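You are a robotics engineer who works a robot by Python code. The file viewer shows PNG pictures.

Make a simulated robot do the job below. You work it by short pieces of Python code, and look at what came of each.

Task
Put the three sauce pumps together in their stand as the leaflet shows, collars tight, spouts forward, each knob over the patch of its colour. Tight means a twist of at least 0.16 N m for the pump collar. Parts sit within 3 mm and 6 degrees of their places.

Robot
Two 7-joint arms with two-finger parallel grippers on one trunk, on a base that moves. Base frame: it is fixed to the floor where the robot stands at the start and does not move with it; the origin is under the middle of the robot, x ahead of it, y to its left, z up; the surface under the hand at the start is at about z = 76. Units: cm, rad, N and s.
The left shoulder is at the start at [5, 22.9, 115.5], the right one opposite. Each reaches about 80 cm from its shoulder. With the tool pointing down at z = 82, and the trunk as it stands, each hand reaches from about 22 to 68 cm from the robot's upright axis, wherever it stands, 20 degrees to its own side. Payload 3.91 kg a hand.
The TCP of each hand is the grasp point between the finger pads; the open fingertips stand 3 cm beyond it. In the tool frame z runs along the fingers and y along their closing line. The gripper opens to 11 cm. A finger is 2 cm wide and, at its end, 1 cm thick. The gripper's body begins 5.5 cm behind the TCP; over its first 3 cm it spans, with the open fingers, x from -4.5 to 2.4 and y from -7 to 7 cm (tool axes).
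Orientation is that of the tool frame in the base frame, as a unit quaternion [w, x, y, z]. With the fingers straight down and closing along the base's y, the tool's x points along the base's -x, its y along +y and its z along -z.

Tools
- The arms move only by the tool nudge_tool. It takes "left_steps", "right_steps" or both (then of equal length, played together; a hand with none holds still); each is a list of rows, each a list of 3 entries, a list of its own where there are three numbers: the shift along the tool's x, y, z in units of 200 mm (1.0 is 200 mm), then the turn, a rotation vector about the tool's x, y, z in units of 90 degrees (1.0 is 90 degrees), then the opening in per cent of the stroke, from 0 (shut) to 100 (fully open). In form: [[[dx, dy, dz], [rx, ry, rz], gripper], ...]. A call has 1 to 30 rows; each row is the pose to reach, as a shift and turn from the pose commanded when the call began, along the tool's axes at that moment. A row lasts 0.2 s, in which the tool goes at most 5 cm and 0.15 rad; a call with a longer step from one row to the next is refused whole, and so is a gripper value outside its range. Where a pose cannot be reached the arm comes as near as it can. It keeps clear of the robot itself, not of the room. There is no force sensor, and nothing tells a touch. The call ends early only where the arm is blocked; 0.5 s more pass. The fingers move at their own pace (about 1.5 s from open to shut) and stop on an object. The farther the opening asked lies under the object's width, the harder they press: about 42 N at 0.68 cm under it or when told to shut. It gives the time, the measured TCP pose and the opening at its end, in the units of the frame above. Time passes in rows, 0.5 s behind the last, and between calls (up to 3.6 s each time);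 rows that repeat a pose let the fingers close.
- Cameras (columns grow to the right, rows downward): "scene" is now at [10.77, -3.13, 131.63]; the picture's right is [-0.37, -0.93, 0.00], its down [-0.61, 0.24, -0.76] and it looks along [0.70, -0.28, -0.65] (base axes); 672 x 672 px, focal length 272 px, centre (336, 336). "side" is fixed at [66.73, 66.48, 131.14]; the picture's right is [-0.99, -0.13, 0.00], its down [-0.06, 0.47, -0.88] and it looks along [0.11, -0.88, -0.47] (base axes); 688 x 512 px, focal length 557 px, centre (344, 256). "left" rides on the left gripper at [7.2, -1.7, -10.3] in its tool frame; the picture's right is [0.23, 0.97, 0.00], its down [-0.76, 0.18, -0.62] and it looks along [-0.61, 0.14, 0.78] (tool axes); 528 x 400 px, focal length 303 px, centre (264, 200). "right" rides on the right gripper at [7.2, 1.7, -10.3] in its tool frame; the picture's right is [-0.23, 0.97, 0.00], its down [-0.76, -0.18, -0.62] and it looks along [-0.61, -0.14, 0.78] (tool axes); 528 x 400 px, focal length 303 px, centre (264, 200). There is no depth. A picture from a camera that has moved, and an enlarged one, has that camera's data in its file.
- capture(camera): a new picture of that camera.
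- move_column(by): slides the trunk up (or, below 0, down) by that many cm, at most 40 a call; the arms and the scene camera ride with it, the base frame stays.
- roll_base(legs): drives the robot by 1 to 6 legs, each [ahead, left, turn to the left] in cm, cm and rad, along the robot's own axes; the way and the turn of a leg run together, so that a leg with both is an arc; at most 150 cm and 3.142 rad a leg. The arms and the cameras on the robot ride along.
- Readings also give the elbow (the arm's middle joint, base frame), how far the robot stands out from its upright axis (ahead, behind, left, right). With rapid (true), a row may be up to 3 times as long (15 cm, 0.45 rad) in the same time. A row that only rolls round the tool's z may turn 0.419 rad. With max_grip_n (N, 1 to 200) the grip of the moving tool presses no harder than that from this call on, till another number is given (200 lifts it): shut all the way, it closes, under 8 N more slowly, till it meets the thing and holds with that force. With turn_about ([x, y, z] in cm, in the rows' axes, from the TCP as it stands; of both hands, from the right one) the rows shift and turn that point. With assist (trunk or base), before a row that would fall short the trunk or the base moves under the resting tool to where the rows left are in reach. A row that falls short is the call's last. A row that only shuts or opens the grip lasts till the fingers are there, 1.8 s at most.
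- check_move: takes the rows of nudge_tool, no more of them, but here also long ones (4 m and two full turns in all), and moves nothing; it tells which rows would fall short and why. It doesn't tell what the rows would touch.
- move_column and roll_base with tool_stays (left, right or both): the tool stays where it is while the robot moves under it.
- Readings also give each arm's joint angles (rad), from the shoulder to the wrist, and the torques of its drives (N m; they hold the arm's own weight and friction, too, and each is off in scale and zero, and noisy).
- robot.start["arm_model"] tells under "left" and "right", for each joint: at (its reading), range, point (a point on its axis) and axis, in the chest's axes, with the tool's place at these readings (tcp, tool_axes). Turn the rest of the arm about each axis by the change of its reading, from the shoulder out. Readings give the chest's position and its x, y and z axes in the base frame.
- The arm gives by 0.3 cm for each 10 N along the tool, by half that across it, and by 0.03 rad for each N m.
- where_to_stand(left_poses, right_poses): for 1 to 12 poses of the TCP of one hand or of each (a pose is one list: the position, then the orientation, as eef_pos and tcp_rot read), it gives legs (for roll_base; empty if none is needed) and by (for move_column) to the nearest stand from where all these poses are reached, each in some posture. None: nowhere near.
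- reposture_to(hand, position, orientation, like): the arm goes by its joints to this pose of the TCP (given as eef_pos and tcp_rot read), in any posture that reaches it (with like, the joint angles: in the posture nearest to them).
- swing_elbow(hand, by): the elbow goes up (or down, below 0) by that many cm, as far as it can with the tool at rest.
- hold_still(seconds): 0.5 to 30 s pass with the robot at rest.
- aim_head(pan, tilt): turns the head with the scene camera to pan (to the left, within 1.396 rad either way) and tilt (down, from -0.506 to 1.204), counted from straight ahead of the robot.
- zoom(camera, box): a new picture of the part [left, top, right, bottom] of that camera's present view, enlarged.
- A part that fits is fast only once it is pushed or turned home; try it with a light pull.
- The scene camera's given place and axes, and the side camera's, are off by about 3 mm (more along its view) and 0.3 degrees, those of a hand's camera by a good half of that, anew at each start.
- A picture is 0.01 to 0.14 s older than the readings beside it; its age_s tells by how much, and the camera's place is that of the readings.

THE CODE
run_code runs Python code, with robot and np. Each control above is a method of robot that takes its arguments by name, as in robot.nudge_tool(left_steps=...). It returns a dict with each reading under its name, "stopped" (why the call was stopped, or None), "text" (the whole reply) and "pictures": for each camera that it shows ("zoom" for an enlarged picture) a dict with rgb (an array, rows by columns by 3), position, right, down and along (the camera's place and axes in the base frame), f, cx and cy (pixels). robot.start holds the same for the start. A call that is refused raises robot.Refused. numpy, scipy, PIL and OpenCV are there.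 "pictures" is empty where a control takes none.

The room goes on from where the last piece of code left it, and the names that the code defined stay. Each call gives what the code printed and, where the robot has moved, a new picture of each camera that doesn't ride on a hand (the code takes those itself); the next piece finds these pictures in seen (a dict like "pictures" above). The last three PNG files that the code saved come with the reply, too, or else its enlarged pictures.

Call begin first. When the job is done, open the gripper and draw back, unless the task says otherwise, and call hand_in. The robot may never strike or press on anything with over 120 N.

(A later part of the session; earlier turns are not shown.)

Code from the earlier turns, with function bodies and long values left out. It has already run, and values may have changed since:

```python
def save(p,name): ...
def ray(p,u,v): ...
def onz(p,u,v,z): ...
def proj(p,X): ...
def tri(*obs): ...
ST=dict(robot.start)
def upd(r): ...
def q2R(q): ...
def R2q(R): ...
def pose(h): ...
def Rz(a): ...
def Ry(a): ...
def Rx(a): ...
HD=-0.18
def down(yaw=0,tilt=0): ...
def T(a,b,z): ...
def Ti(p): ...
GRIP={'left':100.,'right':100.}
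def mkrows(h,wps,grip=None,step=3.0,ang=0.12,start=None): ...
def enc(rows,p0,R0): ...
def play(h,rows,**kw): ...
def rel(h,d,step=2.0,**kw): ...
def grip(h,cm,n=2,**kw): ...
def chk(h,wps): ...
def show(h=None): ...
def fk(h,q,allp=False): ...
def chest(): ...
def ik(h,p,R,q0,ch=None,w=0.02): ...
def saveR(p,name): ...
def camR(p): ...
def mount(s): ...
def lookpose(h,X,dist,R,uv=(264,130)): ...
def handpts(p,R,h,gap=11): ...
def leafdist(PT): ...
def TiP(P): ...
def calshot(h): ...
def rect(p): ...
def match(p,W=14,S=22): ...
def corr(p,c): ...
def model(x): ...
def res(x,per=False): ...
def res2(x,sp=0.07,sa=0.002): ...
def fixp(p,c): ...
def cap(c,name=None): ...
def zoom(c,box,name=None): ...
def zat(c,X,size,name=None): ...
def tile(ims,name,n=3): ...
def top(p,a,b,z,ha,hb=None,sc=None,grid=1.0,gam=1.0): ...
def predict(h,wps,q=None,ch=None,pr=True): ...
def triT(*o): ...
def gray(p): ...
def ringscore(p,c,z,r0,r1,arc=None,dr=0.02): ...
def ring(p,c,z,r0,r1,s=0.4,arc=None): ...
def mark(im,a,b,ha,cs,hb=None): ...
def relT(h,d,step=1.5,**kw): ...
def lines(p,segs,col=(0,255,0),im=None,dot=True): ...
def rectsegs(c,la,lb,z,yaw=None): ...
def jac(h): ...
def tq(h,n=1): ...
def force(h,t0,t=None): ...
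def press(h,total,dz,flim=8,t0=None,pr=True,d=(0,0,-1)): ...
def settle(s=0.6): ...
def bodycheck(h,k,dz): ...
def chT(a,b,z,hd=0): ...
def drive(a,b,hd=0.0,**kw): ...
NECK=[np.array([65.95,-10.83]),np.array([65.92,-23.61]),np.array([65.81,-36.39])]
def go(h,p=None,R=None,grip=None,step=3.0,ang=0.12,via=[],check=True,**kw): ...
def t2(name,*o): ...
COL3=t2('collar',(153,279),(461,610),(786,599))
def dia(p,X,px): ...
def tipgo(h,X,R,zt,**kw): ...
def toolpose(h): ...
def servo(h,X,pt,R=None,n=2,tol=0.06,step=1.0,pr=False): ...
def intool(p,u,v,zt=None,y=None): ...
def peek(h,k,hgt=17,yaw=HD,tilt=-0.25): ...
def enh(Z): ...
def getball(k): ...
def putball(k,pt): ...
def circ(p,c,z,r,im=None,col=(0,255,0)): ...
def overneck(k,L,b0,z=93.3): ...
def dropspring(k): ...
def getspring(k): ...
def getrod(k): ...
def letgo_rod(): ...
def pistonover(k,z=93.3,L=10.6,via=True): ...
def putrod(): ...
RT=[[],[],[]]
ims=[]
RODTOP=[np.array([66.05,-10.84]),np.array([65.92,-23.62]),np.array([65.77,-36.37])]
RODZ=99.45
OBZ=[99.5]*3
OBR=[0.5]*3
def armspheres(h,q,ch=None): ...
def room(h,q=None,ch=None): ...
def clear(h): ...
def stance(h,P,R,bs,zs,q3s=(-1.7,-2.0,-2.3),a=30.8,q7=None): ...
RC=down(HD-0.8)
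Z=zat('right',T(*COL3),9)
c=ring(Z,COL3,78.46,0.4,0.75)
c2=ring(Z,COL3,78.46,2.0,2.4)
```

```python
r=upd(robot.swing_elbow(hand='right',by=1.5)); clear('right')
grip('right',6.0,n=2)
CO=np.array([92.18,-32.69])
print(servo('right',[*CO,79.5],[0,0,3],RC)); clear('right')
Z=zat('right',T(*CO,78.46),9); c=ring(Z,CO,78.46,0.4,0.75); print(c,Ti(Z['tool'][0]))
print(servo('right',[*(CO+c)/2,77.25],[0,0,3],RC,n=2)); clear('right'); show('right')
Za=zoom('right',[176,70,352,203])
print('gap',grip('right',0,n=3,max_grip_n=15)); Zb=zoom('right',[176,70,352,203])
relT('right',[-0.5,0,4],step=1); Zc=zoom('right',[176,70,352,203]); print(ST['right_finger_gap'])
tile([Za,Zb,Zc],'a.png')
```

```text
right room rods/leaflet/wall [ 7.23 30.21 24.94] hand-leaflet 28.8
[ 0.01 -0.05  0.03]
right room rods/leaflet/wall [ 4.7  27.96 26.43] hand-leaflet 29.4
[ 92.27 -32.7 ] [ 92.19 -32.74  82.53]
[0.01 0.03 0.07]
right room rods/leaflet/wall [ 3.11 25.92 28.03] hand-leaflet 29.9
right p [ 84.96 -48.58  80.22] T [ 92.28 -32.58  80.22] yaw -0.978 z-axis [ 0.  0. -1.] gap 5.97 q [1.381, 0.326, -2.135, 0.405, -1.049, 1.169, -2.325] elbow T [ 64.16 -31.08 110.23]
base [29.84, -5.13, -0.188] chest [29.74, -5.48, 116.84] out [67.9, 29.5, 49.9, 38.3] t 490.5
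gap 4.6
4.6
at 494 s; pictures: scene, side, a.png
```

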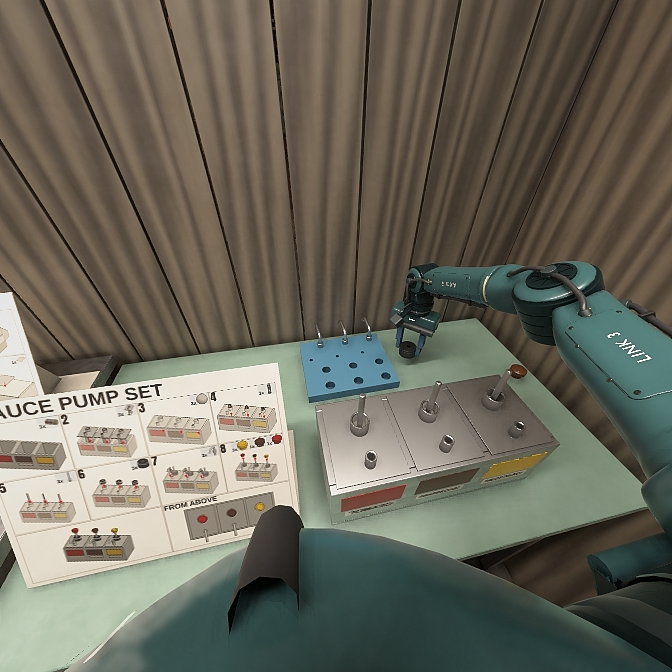

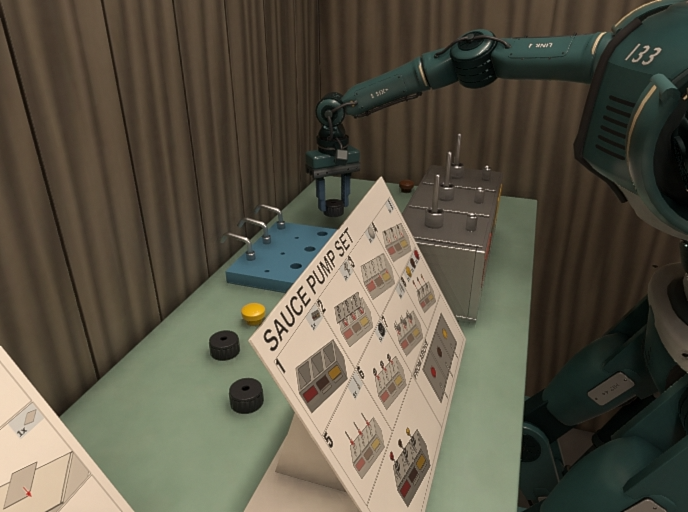

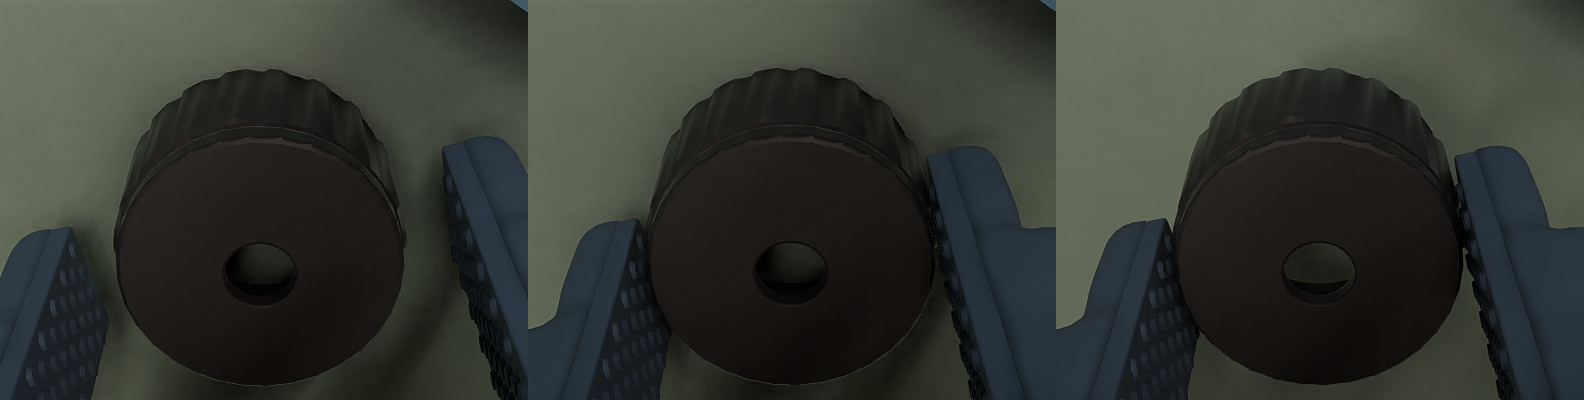

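```python
def inhand_ring(h,zt,r0,r1,box=None,s=0.3,arc=None,c0=(0,0)):
    Z=zoom(h,box or [176,70,352,203]); tp,tR=Z['tool']
    # a picture whose world is the tool frame, flipped so that 'up' is -z
    M=Rz(HD)@np.diag([-1.,1,-1])@tR.T; P=dict(Z); P['position']=M@(Z['position']-tp)
    for k in('right','down','along'): P[k]=M@Z[k]
    c=ring(P,(-c0[0],c0[1]),-zt,r0,r1,s=s,arc=arc); sc,rs,g=ringscore(P,c,-zt,r0,r1,arc)
    return np.array([-c[0],c[1],zt]),rs[g.argmax()],mark(top(P,-c0[0],c0[1],-zt,r1+.5,gam=.5),-c0[0],c0[1],r1+.5,[(c,rs[g.argmax()])])
a,ra,i1=inhand_ring('right',1.84,0.4,0.75); b,rb,i2=inhand_ring('right',1.84,2.0,2.4); print(a,ra,b,rb)
go('right',T(88,-33,100),RC); go('right',T(82,-34,107),down(HD-0.3)); drive(30,3.5)
go('right',T(*RODTOP[2],106.5),down(HD+0.2)); show('right'); clear('right')
tile([i1,i2],'a.png')
```

```text
[-0.    0.04  1.84] 0.5500000000000002 [0.03 0.05 1.84] 2.2100000000000004
at [29.59  3.23  0.  ] 0.0010000000000000009
right p [ 58.2  -47.37 106.41] T [ 65.74 -36.19 106.41] yaw 0.018 z-axis [ 0.  0. -1.] gap 4.6 q [2.363, 1.447, -2.122, 2.014, -1.388, 1.744, -2.78] elbow T [ 39.56 -50.34 119.76]
base [29.69, -2.11, -0.179] chest [30.22, -2.16, 116.64] out [48.0, 29.5, 49.8, 59.8] t 500.3
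right room rods/leaflet/wall [14.89 36.09  9.35] hand-leaflet 31.2
at 500 s; pictures: scene, side, a.png
```

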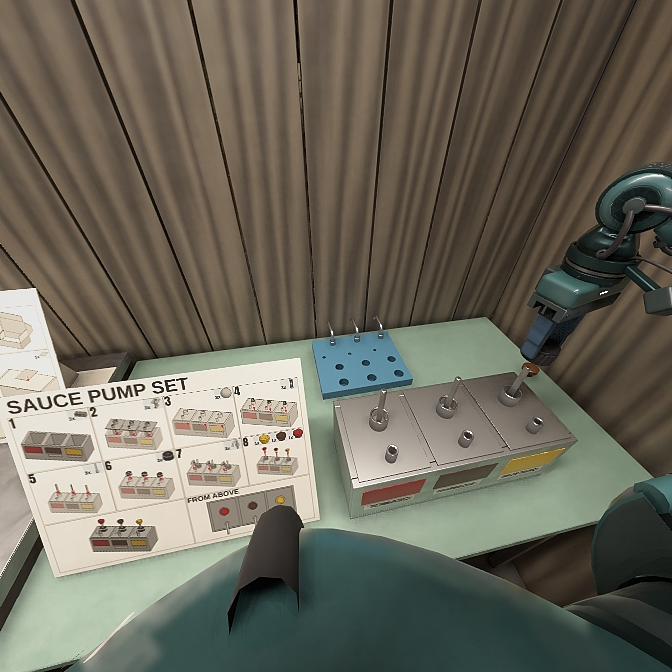

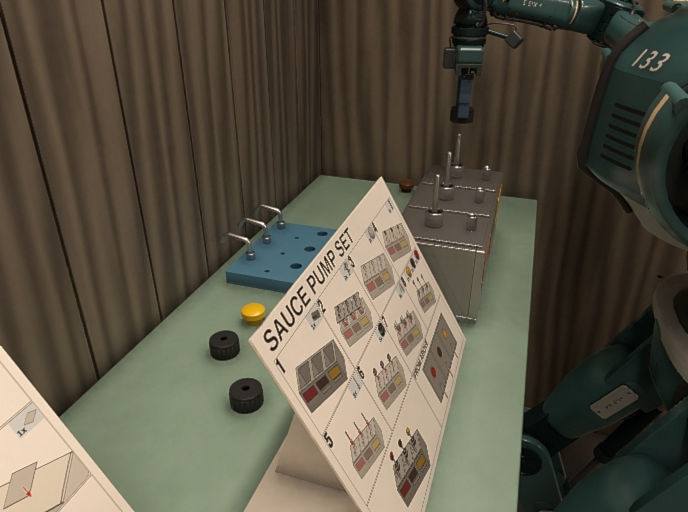

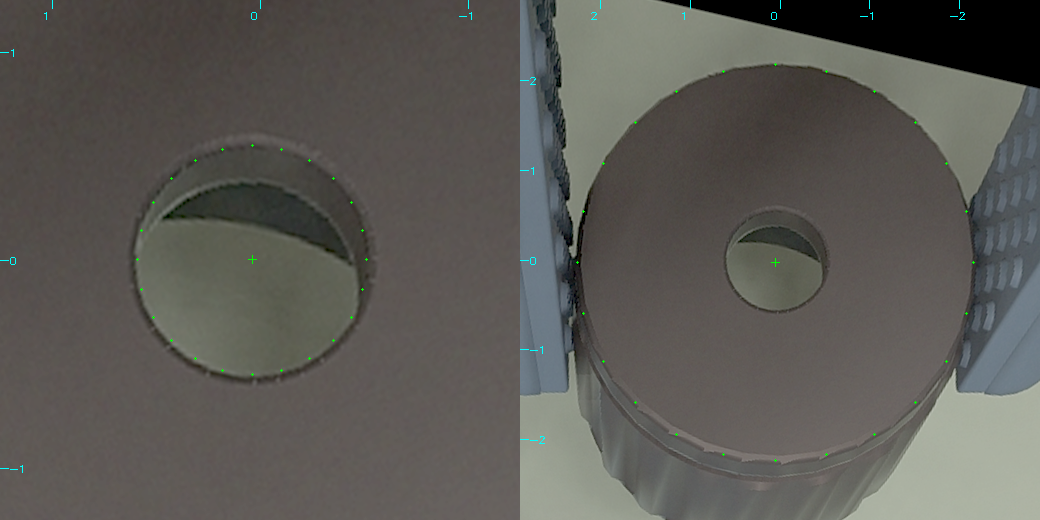

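```python
RS=down(HD+0.2); PC=[0.02,0.04,1.84]
print(servo('right',[*RODTOP[2],102.6],PC,RS,n=3)); S1=zat('side',T(*NECK[2],99),10); C1=zat('scene',T(*NECK[2],99),10); H1=zat('right',T(*NECK[2],100),9)
print(servo('right',[*RODTOP[2],100.15],PC,RS,n=2)); settle()
Z=zat('right',T(*NECK[2],100),4); tp,tR=Z['tool']; c=Ti(tp+tR@PC); print(c)
tile([H1,circ(Z,c,RODZ,0.35),top(Z,*RODTOP[2],RODZ,1.2,gam=.6)],'a.png'); tile([S1,C1],'b.png')
```

```text
[ 0.04 -0.03  0.18]
[ 0.03 -0.09  0.09]
[ 65.81 -36.46 100.24]
at 504 s; pictures: scene, side, a.png, b.png
```

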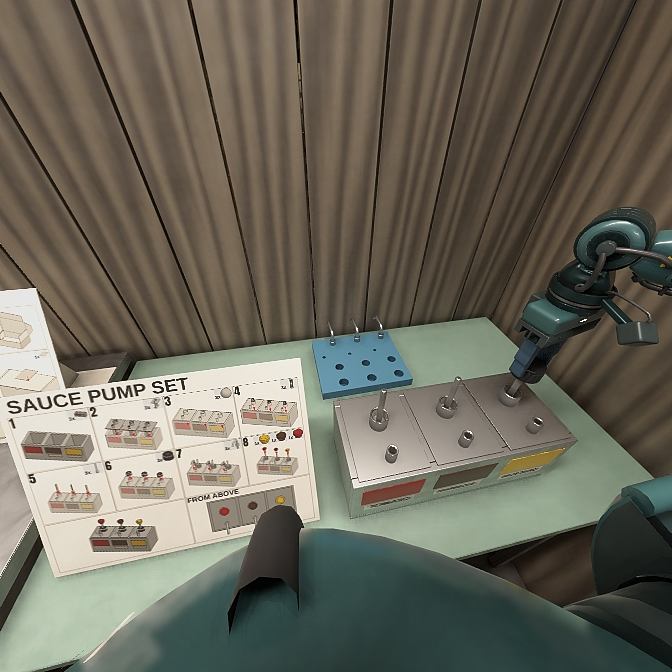

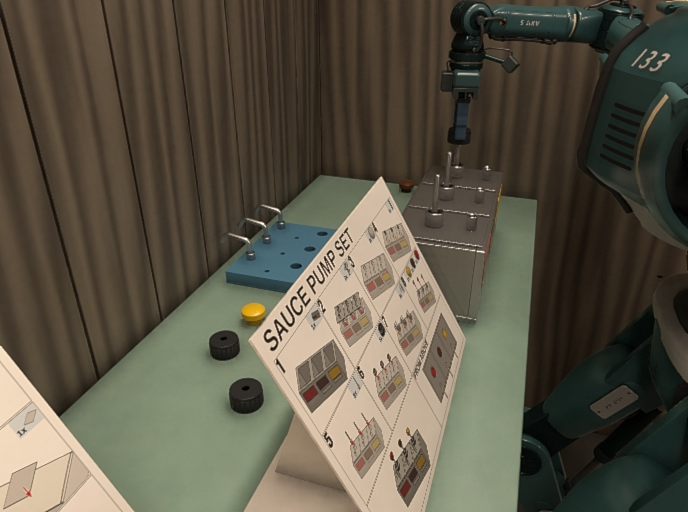

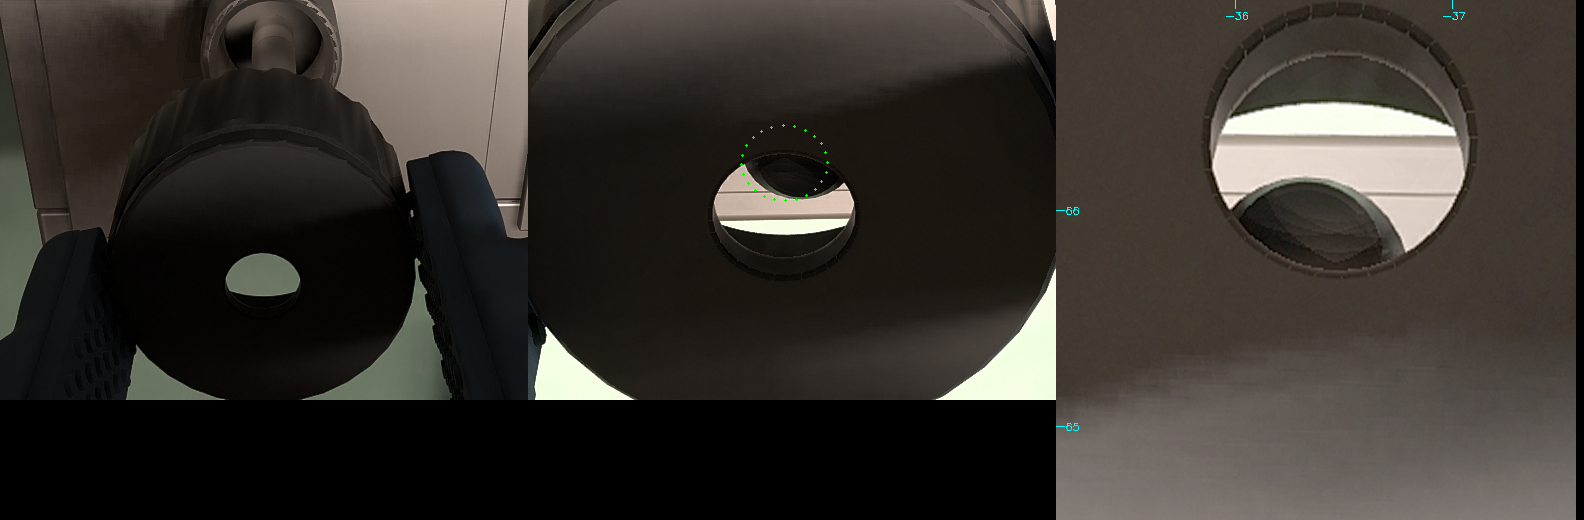

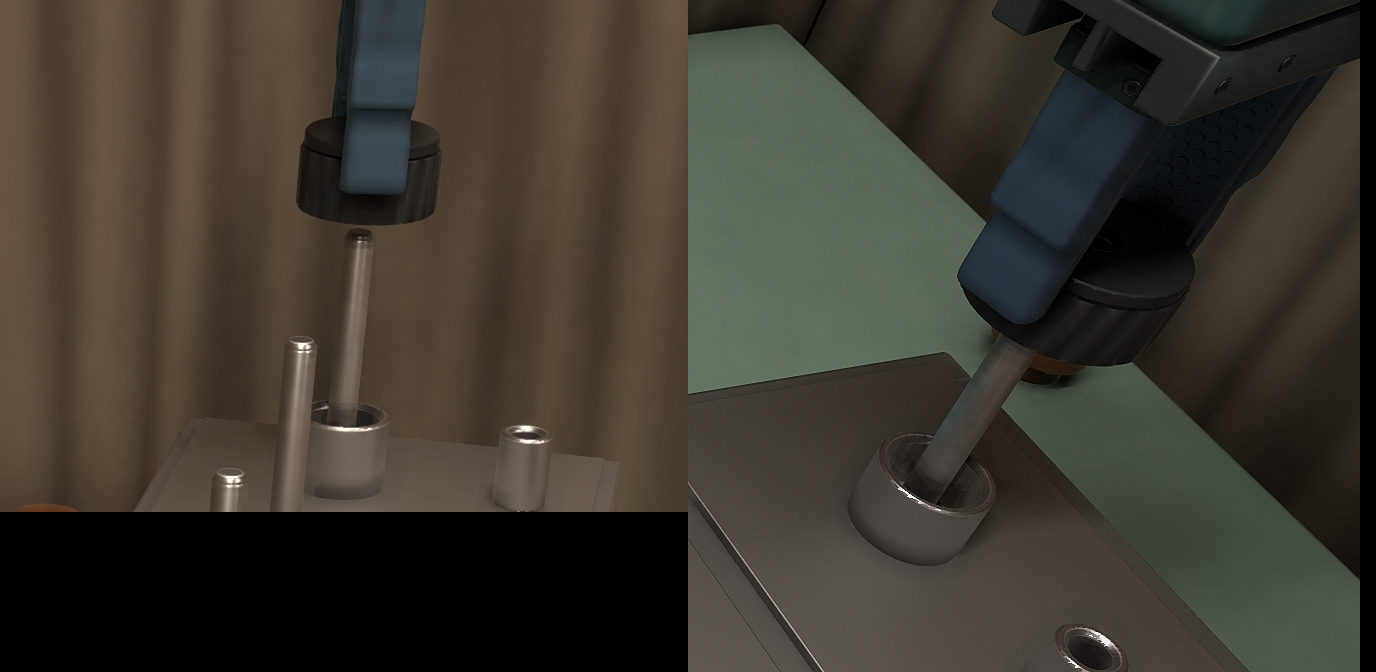

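```python
relT('right',[-0.01,0.11,0]); t0=tq('right',2)
d,F=press('right',1.5,0.3,flim=6,t0=t0); assert d>1.4 and F[2]<6
Za=zoom('right',[176,70,352,203])
print(servo('right',[*NECK[2],95.8],PC,RS,n=2)); t0=tq('right',2); Sa=zat('side',T(*NECK[2],95),10)
d,F=press('right',2.8,0.25,flim=5,t0=t0)
tp,tR=toolpose('right'); print('collar top',Ti(tp+tR@PC))
tile([Za,zoom('right',[176,70,352,203])],'a.png'); tile([Sa,zat('side',T(*NECK[2],95),10)],'b.png')
```

```text
0.30 [ 65.78 -36.33 101.89] [-1.25 -0.59  0.97  0.11 -0.13 -0.02]
0.60 [ 65.77 -36.21 101.62] [ 1.05 -0.08  0.62  0.03  0.26 -0.02]
0.90 [ 65.65 -36.26 101.16] [-0.73 -0.29  1.25  0.06 -0.02 -0.02]
1.20 [ 65.89 -36.21 100.96] [-3.12 -0.91  0.35  0.15 -0.51 -0.04]
1.50 [ 65.69 -36.19 100.61] [ 1.64 -0.    0.77 -0.    0.36 -0.01]
[-0.11  0.05  0.05]
0.25 [ 65.8  -36.42  97.39] [-1.47 -0.29  1.62  0.05 -0.17  0.01]
0.50 [ 65.8  -36.34  97.14] [-0.91 -0.25  1.56  0.03 -0.08  0.01]
0.75 [ 65.79 -36.3   96.97] [ 0.08  0.18  0.98 -0.03  0.06  0.01]
1.00 [ 65.81 -36.44  96.59] [-0.04  0.26  1.01 -0.05  0.07  0.01]
1.25 [ 65.84 -36.34  96.47] [-0.15  0.16  1.16 -0.03  0.05 -0.  ]
1.50 [ 65.8  -36.31  96.25] [ 0.18  0.3   0.63 -0.05  0.08  0.01]
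1.75 [ 65.82 -36.41  96.  ] [ 3.08  3.98  0.94 -0.42  0.6  -0.05]
2.00 [ 65.91 -36.4   95.91] [-0.55  0.44  6.16 -0.07  0.16 -0.  ]
collar top [ 65.81 -36.34  94.05]
at 514 s; pictures: scene, side, a.png, b.png
```

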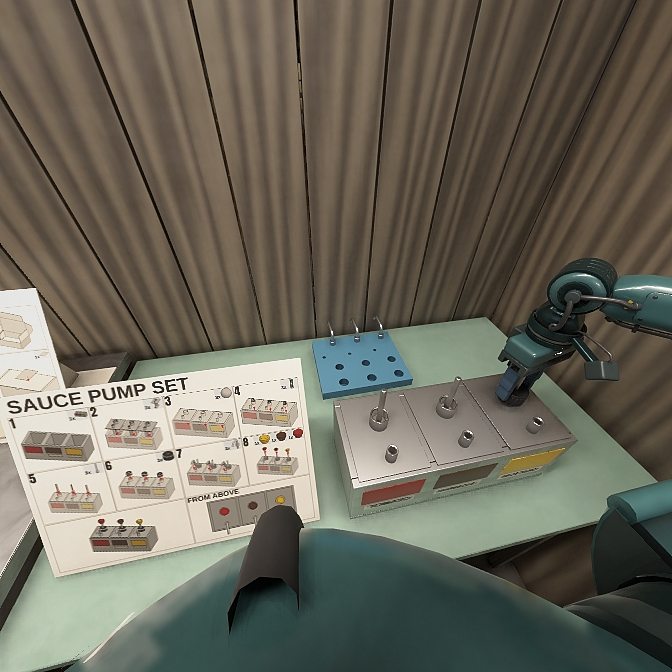

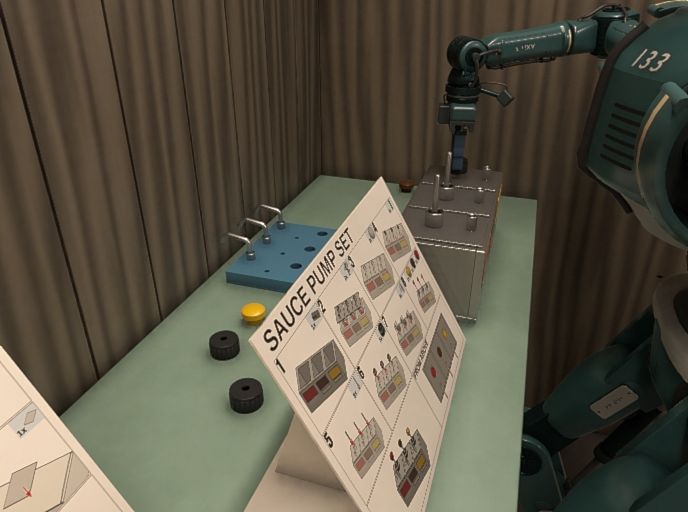

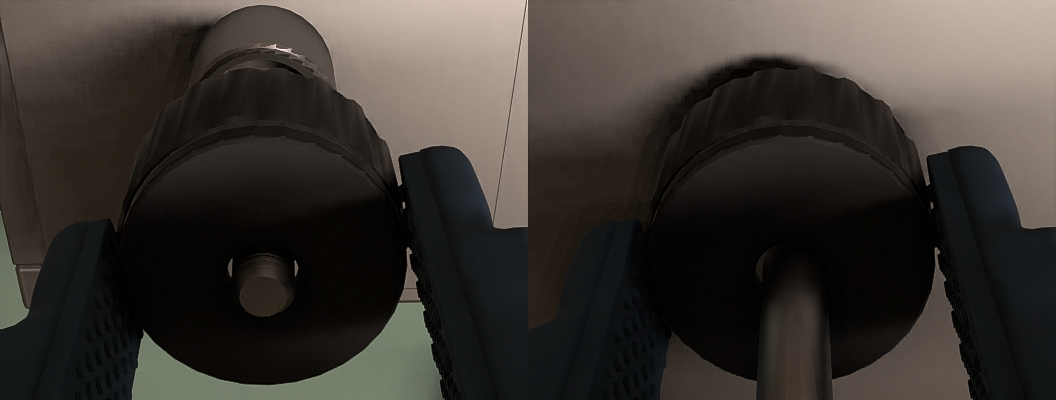

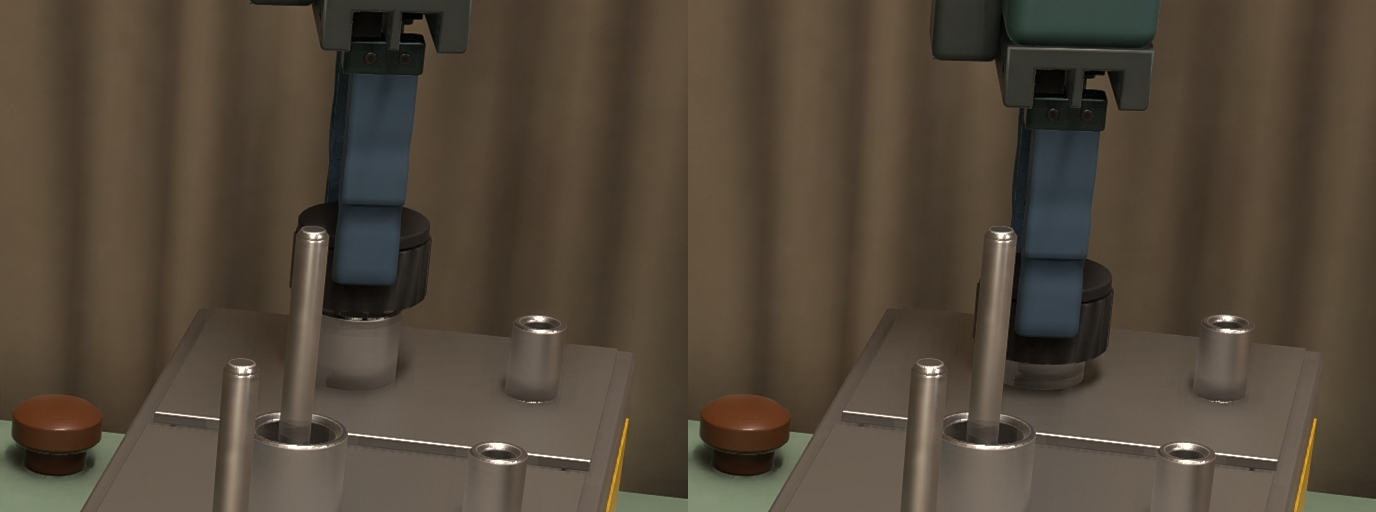

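```python
def roll(h,ang,dz=0.0,dxy=(0,0),**kw):
    "turn about the tool's own z (positive = clockwise from above), sinking dz"
    n=max(1,int(np.ceil(abs(ang)/0.125))); p,R=pose(h); d=R.T@T(dxy[0],dxy[1],-dz)
    rows=[[(d*i/n/20).tolist(),[0,0,ang*i/n/(np.pi/2)],GRIP[h]] for i in range(1,n+1)]
    return upd(robot.nudge_tool(**{h+'_steps':rows},**kw))
def status(h,t0):
    F=force(h,t0); p,R=pose(h)
    print('q7 %.2f  tau7 %.2f'%(ST[h+'_joint angles'][6],ST[h+'_joint torques'][6]),'pos',Ti(p),'F',F[:3],'gap',ST[h+'_finger_gap']); return F
T0=t0.copy(); print(T0)
grip('right',0,n=2,max_grip_n=8); ims=[zoom('right',[176,70,352,203])]
status('right',T0)
for i in range(5):
    roll('right',0.5,0.02); F=status('right',T0); ims.append(zoom('right',[176,70,352,203]))
    if abs(ST['right_joint torques'][6]-T0[6])>0.2: break
tile([255*(i['rgb']/255.)**.55 for i in ims],'a.png')
```

```text
[ 7.17 -5.46  5.75  0.39 -0.14 -0.14  0.11]
q7 -2.78  tau7 0.09 pos [ 65.92 -36.39  95.91] F [1.71 1.04 4.57] gap 4.6
q7 -2.29  tau7 0.16 pos [ 65.92 -36.43  95.89] F [3.94 1.54 4.75] gap 4.6
q7 -1.78  tau7 0.17 pos [ 65.87 -36.5   95.8 ] F [ 3.17 -1.5   5.06] gap 4.6
q7 -1.28  tau7 0.18 pos [ 65.84 -36.49  95.78] F [2.77 0.83 2.72] gap 4.6
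q7 -0.78  tau7 0.17 pos [ 65.75 -36.37  95.75] F [2.4  0.02 3.77] gap 4.59
q7 -0.28  tau7 0.16 pos [ 65.74 -36.45  95.67] F [2.96 1.19 2.76] gap 4.59
at 521 s; pictures: scene, side, a.png
```

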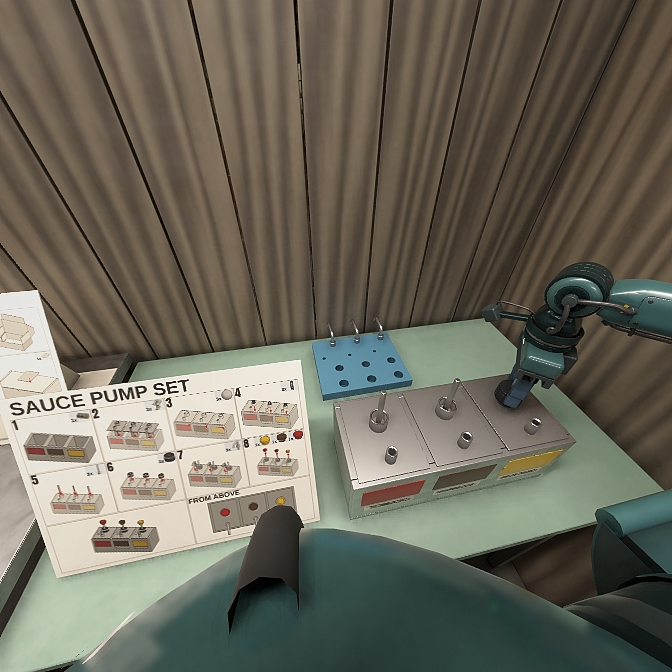

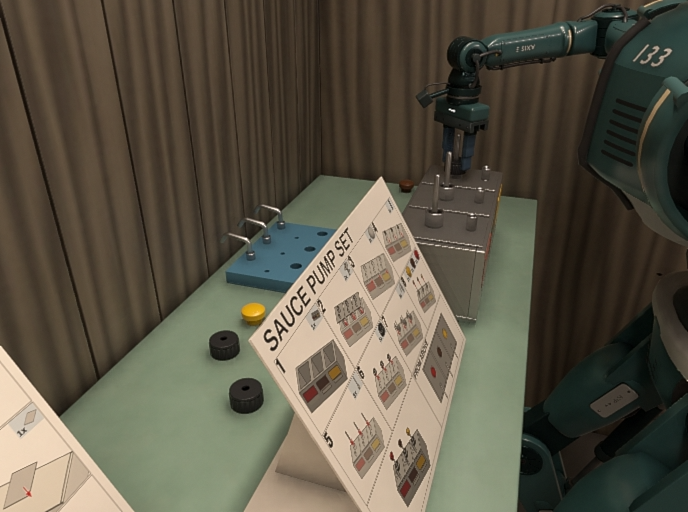

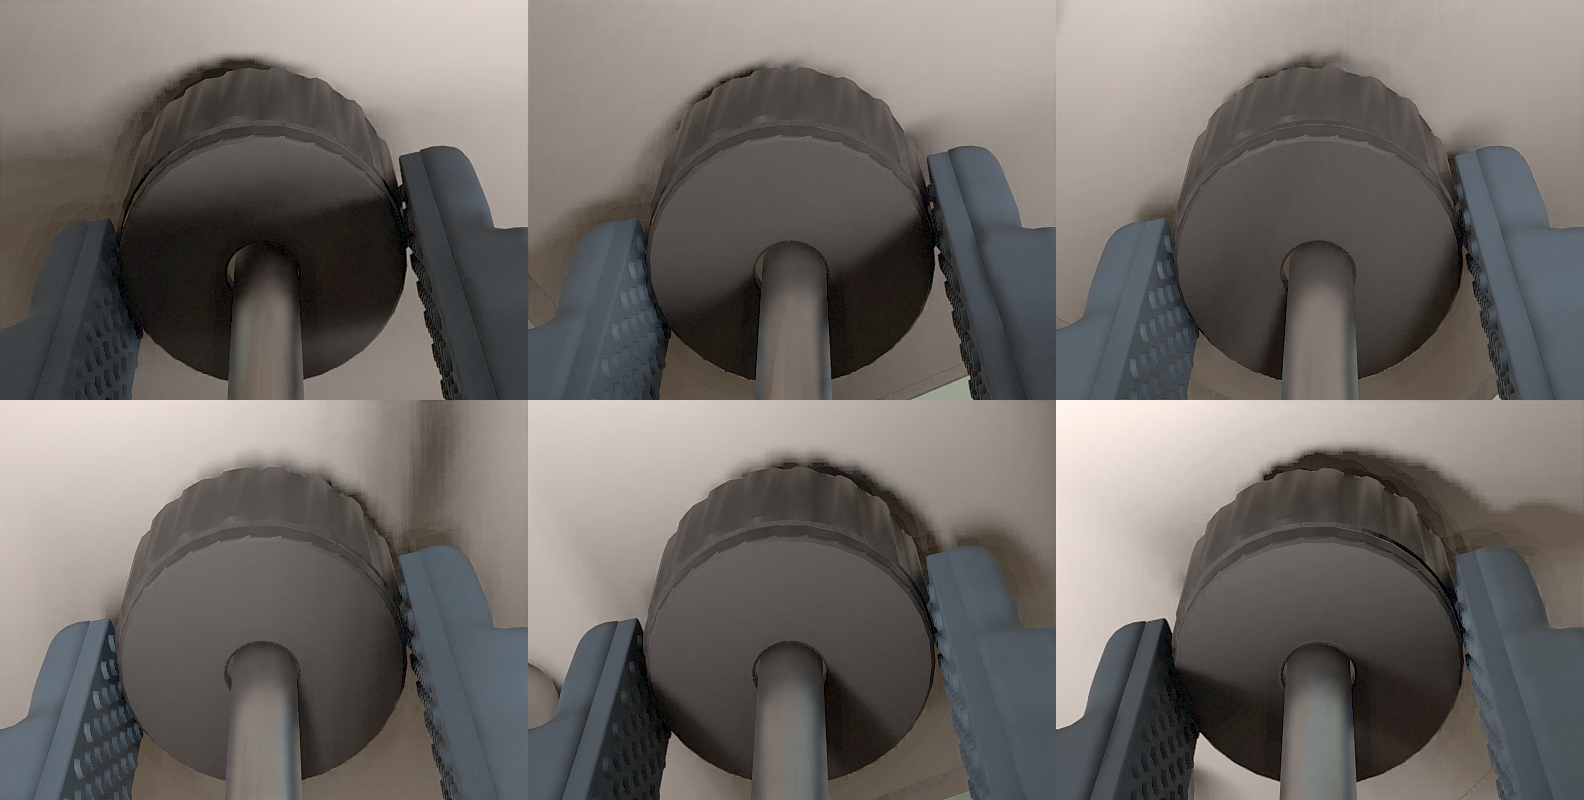

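```python
def stroke(h,t0,qmax=2.8,base=0.17,da=0.5,lim=0.12):
    ims=[]; F=force(h,t0); sg=1 if h=='right' else -1
    while sg*ST[h+'_joint angles'][6]+da<qmax+0.01:
        roll(h,da,float(np.clip(0.04*da/0.5+(3.5-F[2])*0.01,0,0.1))); F=status(h,t0); ims.append(zoom(h,[176,70,352,203]))
        if sg*(ST[h+'_joint torques'][6]-base)>lim: print('torque up'); break
    return ims
ims=stroke('right',T0)
tile([255*(i['rgb']/255.)**.55 for i in ims[-6:]],'a.png'); zat('side',T(*NECK[2],95),10,'b.png');
```

```text
q7 0.23  tau7 0.16 pos [ 65.72 -36.4   95.62] F [8.53 3.4  4.96] gap 4.6
q7 0.73  tau7 0.14 pos [ 65.85 -36.31  95.65] F [10.12  3.86  4.9 ] gap 4.6
q7 1.22  tau7 0.16 pos [ 65.89 -36.34  95.61] F [9.99 7.   2.55] gap 4.57
q7 1.72  tau7 0.14 pos [ 65.77 -36.26  95.47] F [9.6  4.51 3.67] gap 4.52
q7 2.22  tau7 0.16 pos [ 65.79 -36.42  95.37] F [12.42  5.36  2.4 ] gap 4.46
q7 2.72  tau7 0.16 pos [ 65.78 -36.41  95.34] F [12.46  5.19  2.31] gap 4.46
at 527 s; pictures: scene, side, a.png, b.png
```

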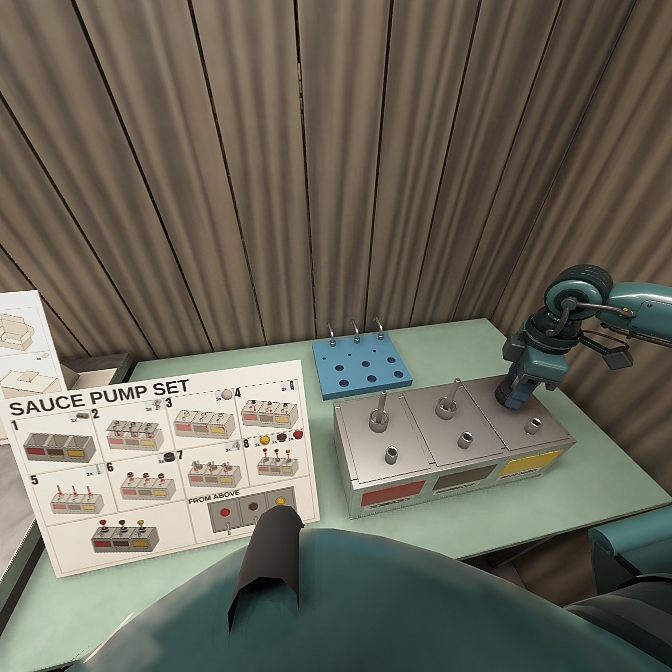

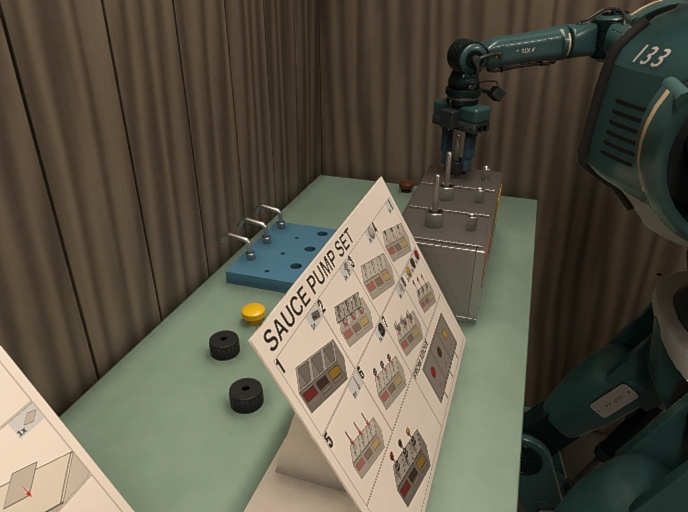

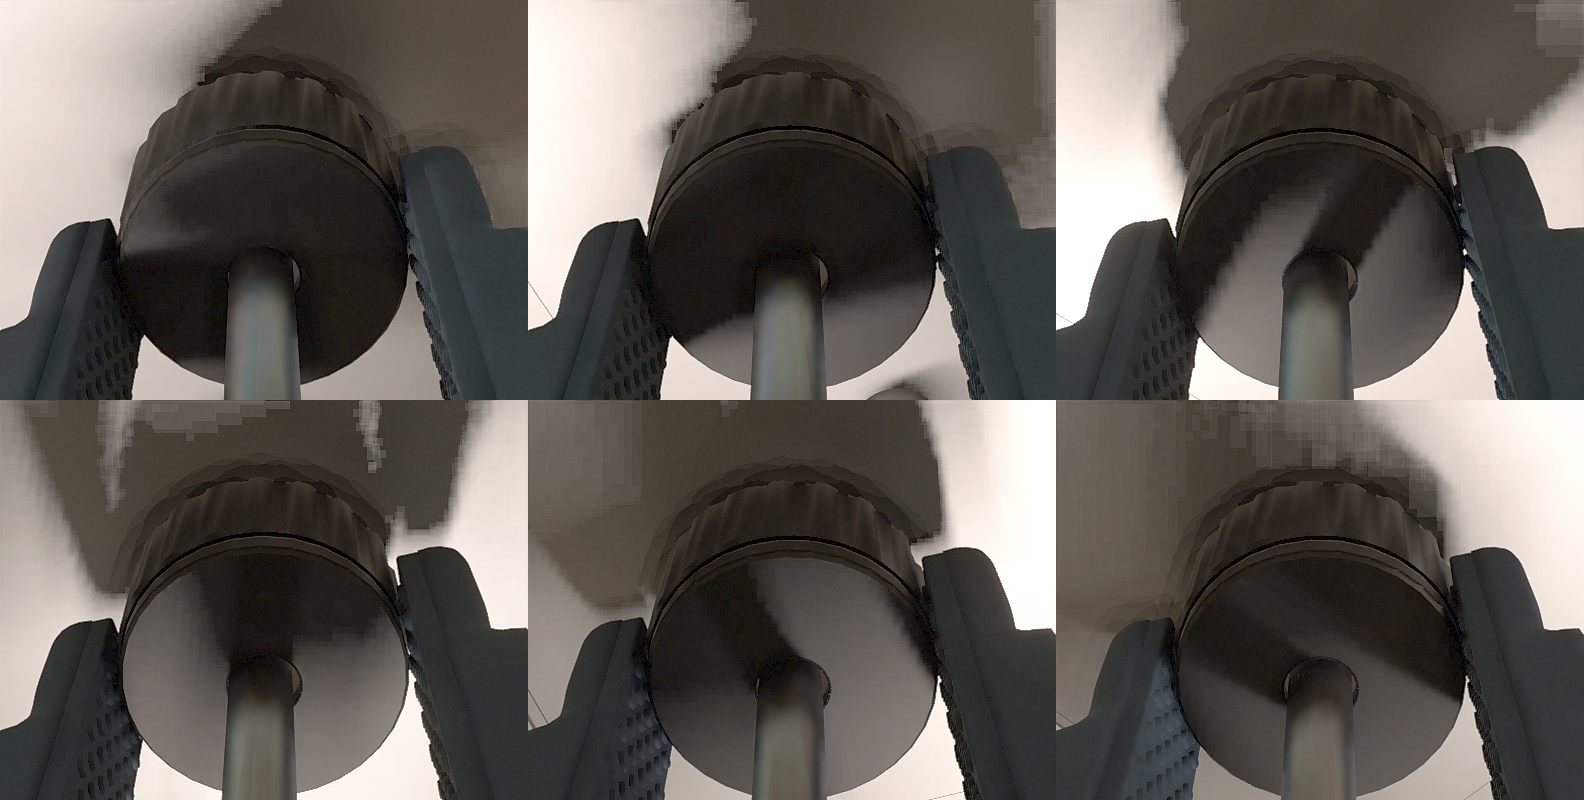

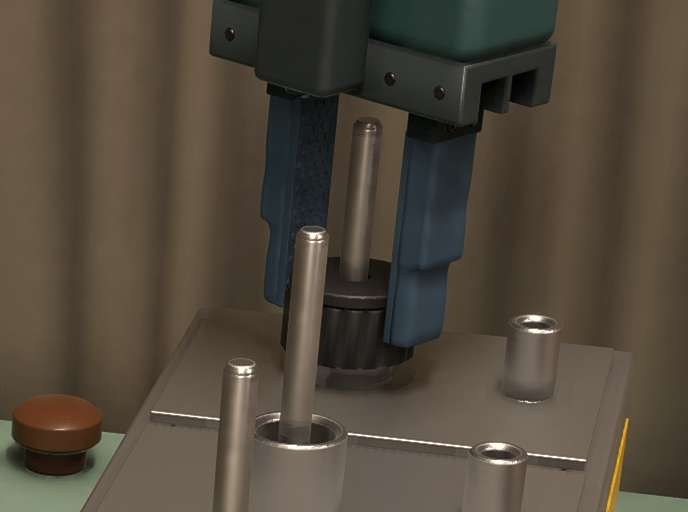

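```python
def rewind(h,q7):
    grip(h,5.9,n=2); sg=1 if h=='right' else -1
    ang=sg*(q7-ST[h+'_joint angles'][6])
    while abs(ang)>1e-3:
        a=float(np.clip(ang,-2.8,2.8)); n=int(np.ceil(abs(a)/0.3)); ang-=a
        upd(robot.nudge_tool(**{h+'_steps':[[[0,0,0],[0,0,a*i/n/(np.pi/2)],GRIP[h]] for i in range(1,n+1)]}))
def collarz(h,k,zs=np.arange(92.7,94.3,0.1)):
    "height of the collar's top from the hand picture, taking it to be on the neck's axis"
    Z=zoom(h,[176,70,352,203]); best=[]
    for z in zs:
        sc,rs,g=ringscore(Z,NECK[k],z,2.1,2.3,arc=None); best.append(sc)
    return Z,zs[int(np.argmax(best))]
rewind('right',-2.78); settle(); show('right')
Z,z=collarz('right',2); print(z); c=ring(Z,NECK[2],z,2.0,2.4); print(c,Ti(Z['tool'][0]))
tile([255*(circ(Z,c,z,2.2)/255.)**.55],'a.png'); S=zat('side',T(*NECK[2],95),10,'b.png')
```

```text
right p [ 58.21 -47.69  95.27] T [ 65.81 -36.5   95.27] yaw 0.018 z-axis [ 0. -0. -1.] gap 5.85 q [1.457, 1.496, -1.564, 2.047, -1.63, 1.478, -2.784] elbow T [ 39.26 -50.38 117.22]
base [29.69, -2.11, -0.179] chest [30.06, -2.27, 117.52] out [48.0, 29.5, 50.1, 59.7] t 533.6
93.99999999999993
[ 65.79 -36.36] [ 65.84 -36.48  95.29]
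at 534 s; pictures: scene, side, a.png, b.png
```

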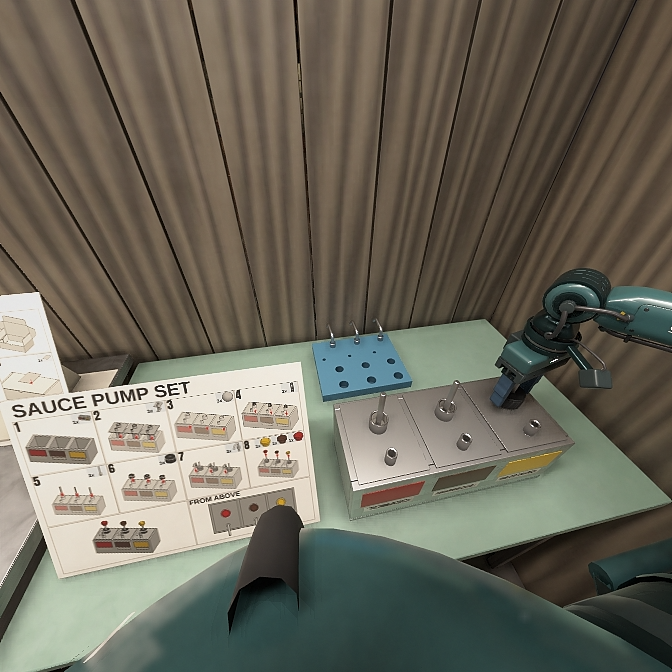

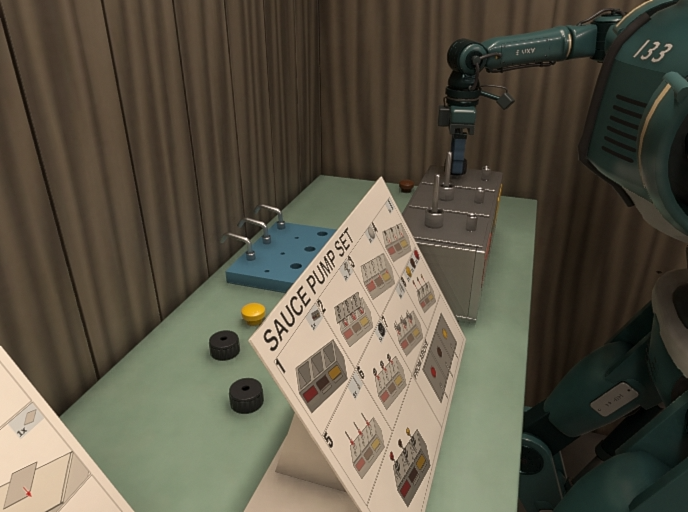

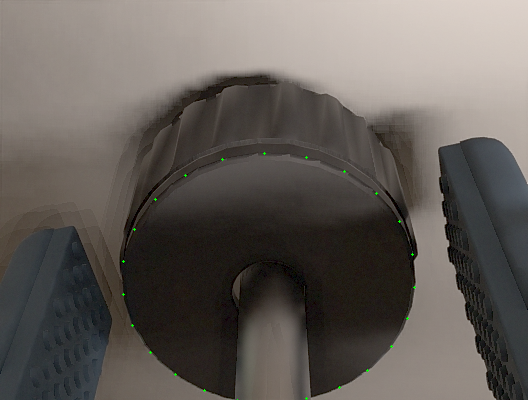

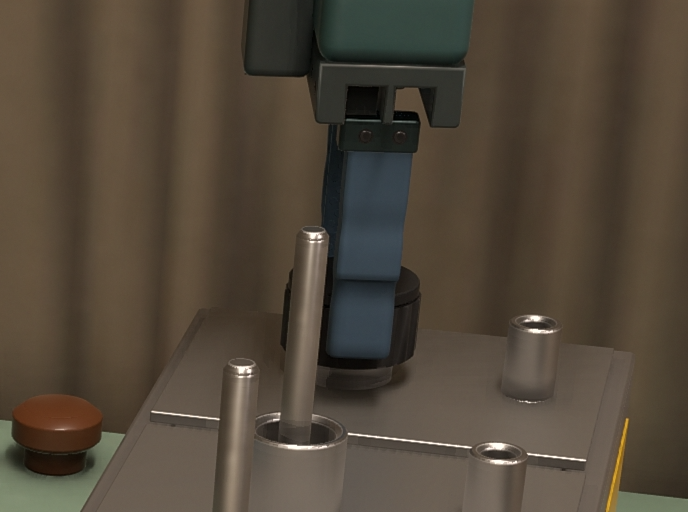

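```python
def stroke(h,t0,qmax=2.8,base=0.17,da=0.5,lim=0.12,pitch=0.3,pr=True):
    ims=[]; sg=1 if h=='right' else -1
    while sg*ST[h+'_joint angles'][6]+da<qmax+0.01:
        roll(h,da,pitch*da/2/np.pi); F=status(h,t0); ims.append(zoom(h,[176,70,352,203]))
        if sg*(ST[h+'_joint torques'][6]-base)>lim: print('torque up'); break
    return ims
print(servo('right',[*NECK[2],93.9],[0,0,1.75],RS,n=2)); T0=tq('right',3); print(T0)
print(grip('right',0,n=3,max_grip_n=10)); i0=zoom('right',[176,70,352,203])
ims=stroke('right',T0)
tile([255*(i['rgb']/255.)**.55 for i in [i0]+ims[1::2]],'a.png'); zat('side',T(*NECK[2],95),10,'b.png');
```

```text
[ 0.01 -0.07 -0.04]
[ 6.88  1.27  5.67  0.75 -0.13 -0.2   0.09]
4.58
q7 -2.28  tau7 0.15 pos [ 65.82 -36.33  95.7 ] F [0.33 0.21 0.03] gap 4.58
q7 -1.78  tau7 0.14 pos [ 65.81 -36.36  95.68] F [ 1.37  0.83 -0.3 ] gap 4.58
q7 -1.28  tau7 0.15 pos [ 65.79 -36.37  95.67] F [ 2.45  1.33 -0.87] gap 4.58
q7 -0.78  tau7 0.16 pos [ 65.96 -36.43  95.55] F [ 4.8   2.33 -0.83] gap 4.58
q7 -0.28  tau7 0.14 pos [ 65.92 -36.42  95.53] F [ 3.69  3.09 -0.23] gap 4.58
q7 0.21  tau7 0.16 pos [ 65.94 -36.39  95.52] F [ 0.64  2.47 -1.5 ] gap 4.58
q7 0.72  tau7 0.16 pos [ 65.78 -36.4   95.52] F [0.16 2.83 0.68] gap 4.57
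q7 1.22  tau7 0.18 pos [ 65.8  -36.41  95.5 ] F [6.9  2.8  1.56] gap 4.58
q7 1.72  tau7 0.16 pos [ 65.8  -36.41  95.48] F [7.98 3.36 1.88] gap 4.58
q7 2.22  tau7 0.04 pos [ 65.8  -36.31  95.46] F [8.7  4.38 2.08] gap 4.57
q7 2.73  tau7 0.16 pos [ 65.81 -36.29  95.45] F [ 6.13  3.7  -0.92] gap 4.56
at 550 s; pictures: scene, side, a.png, b.png
```

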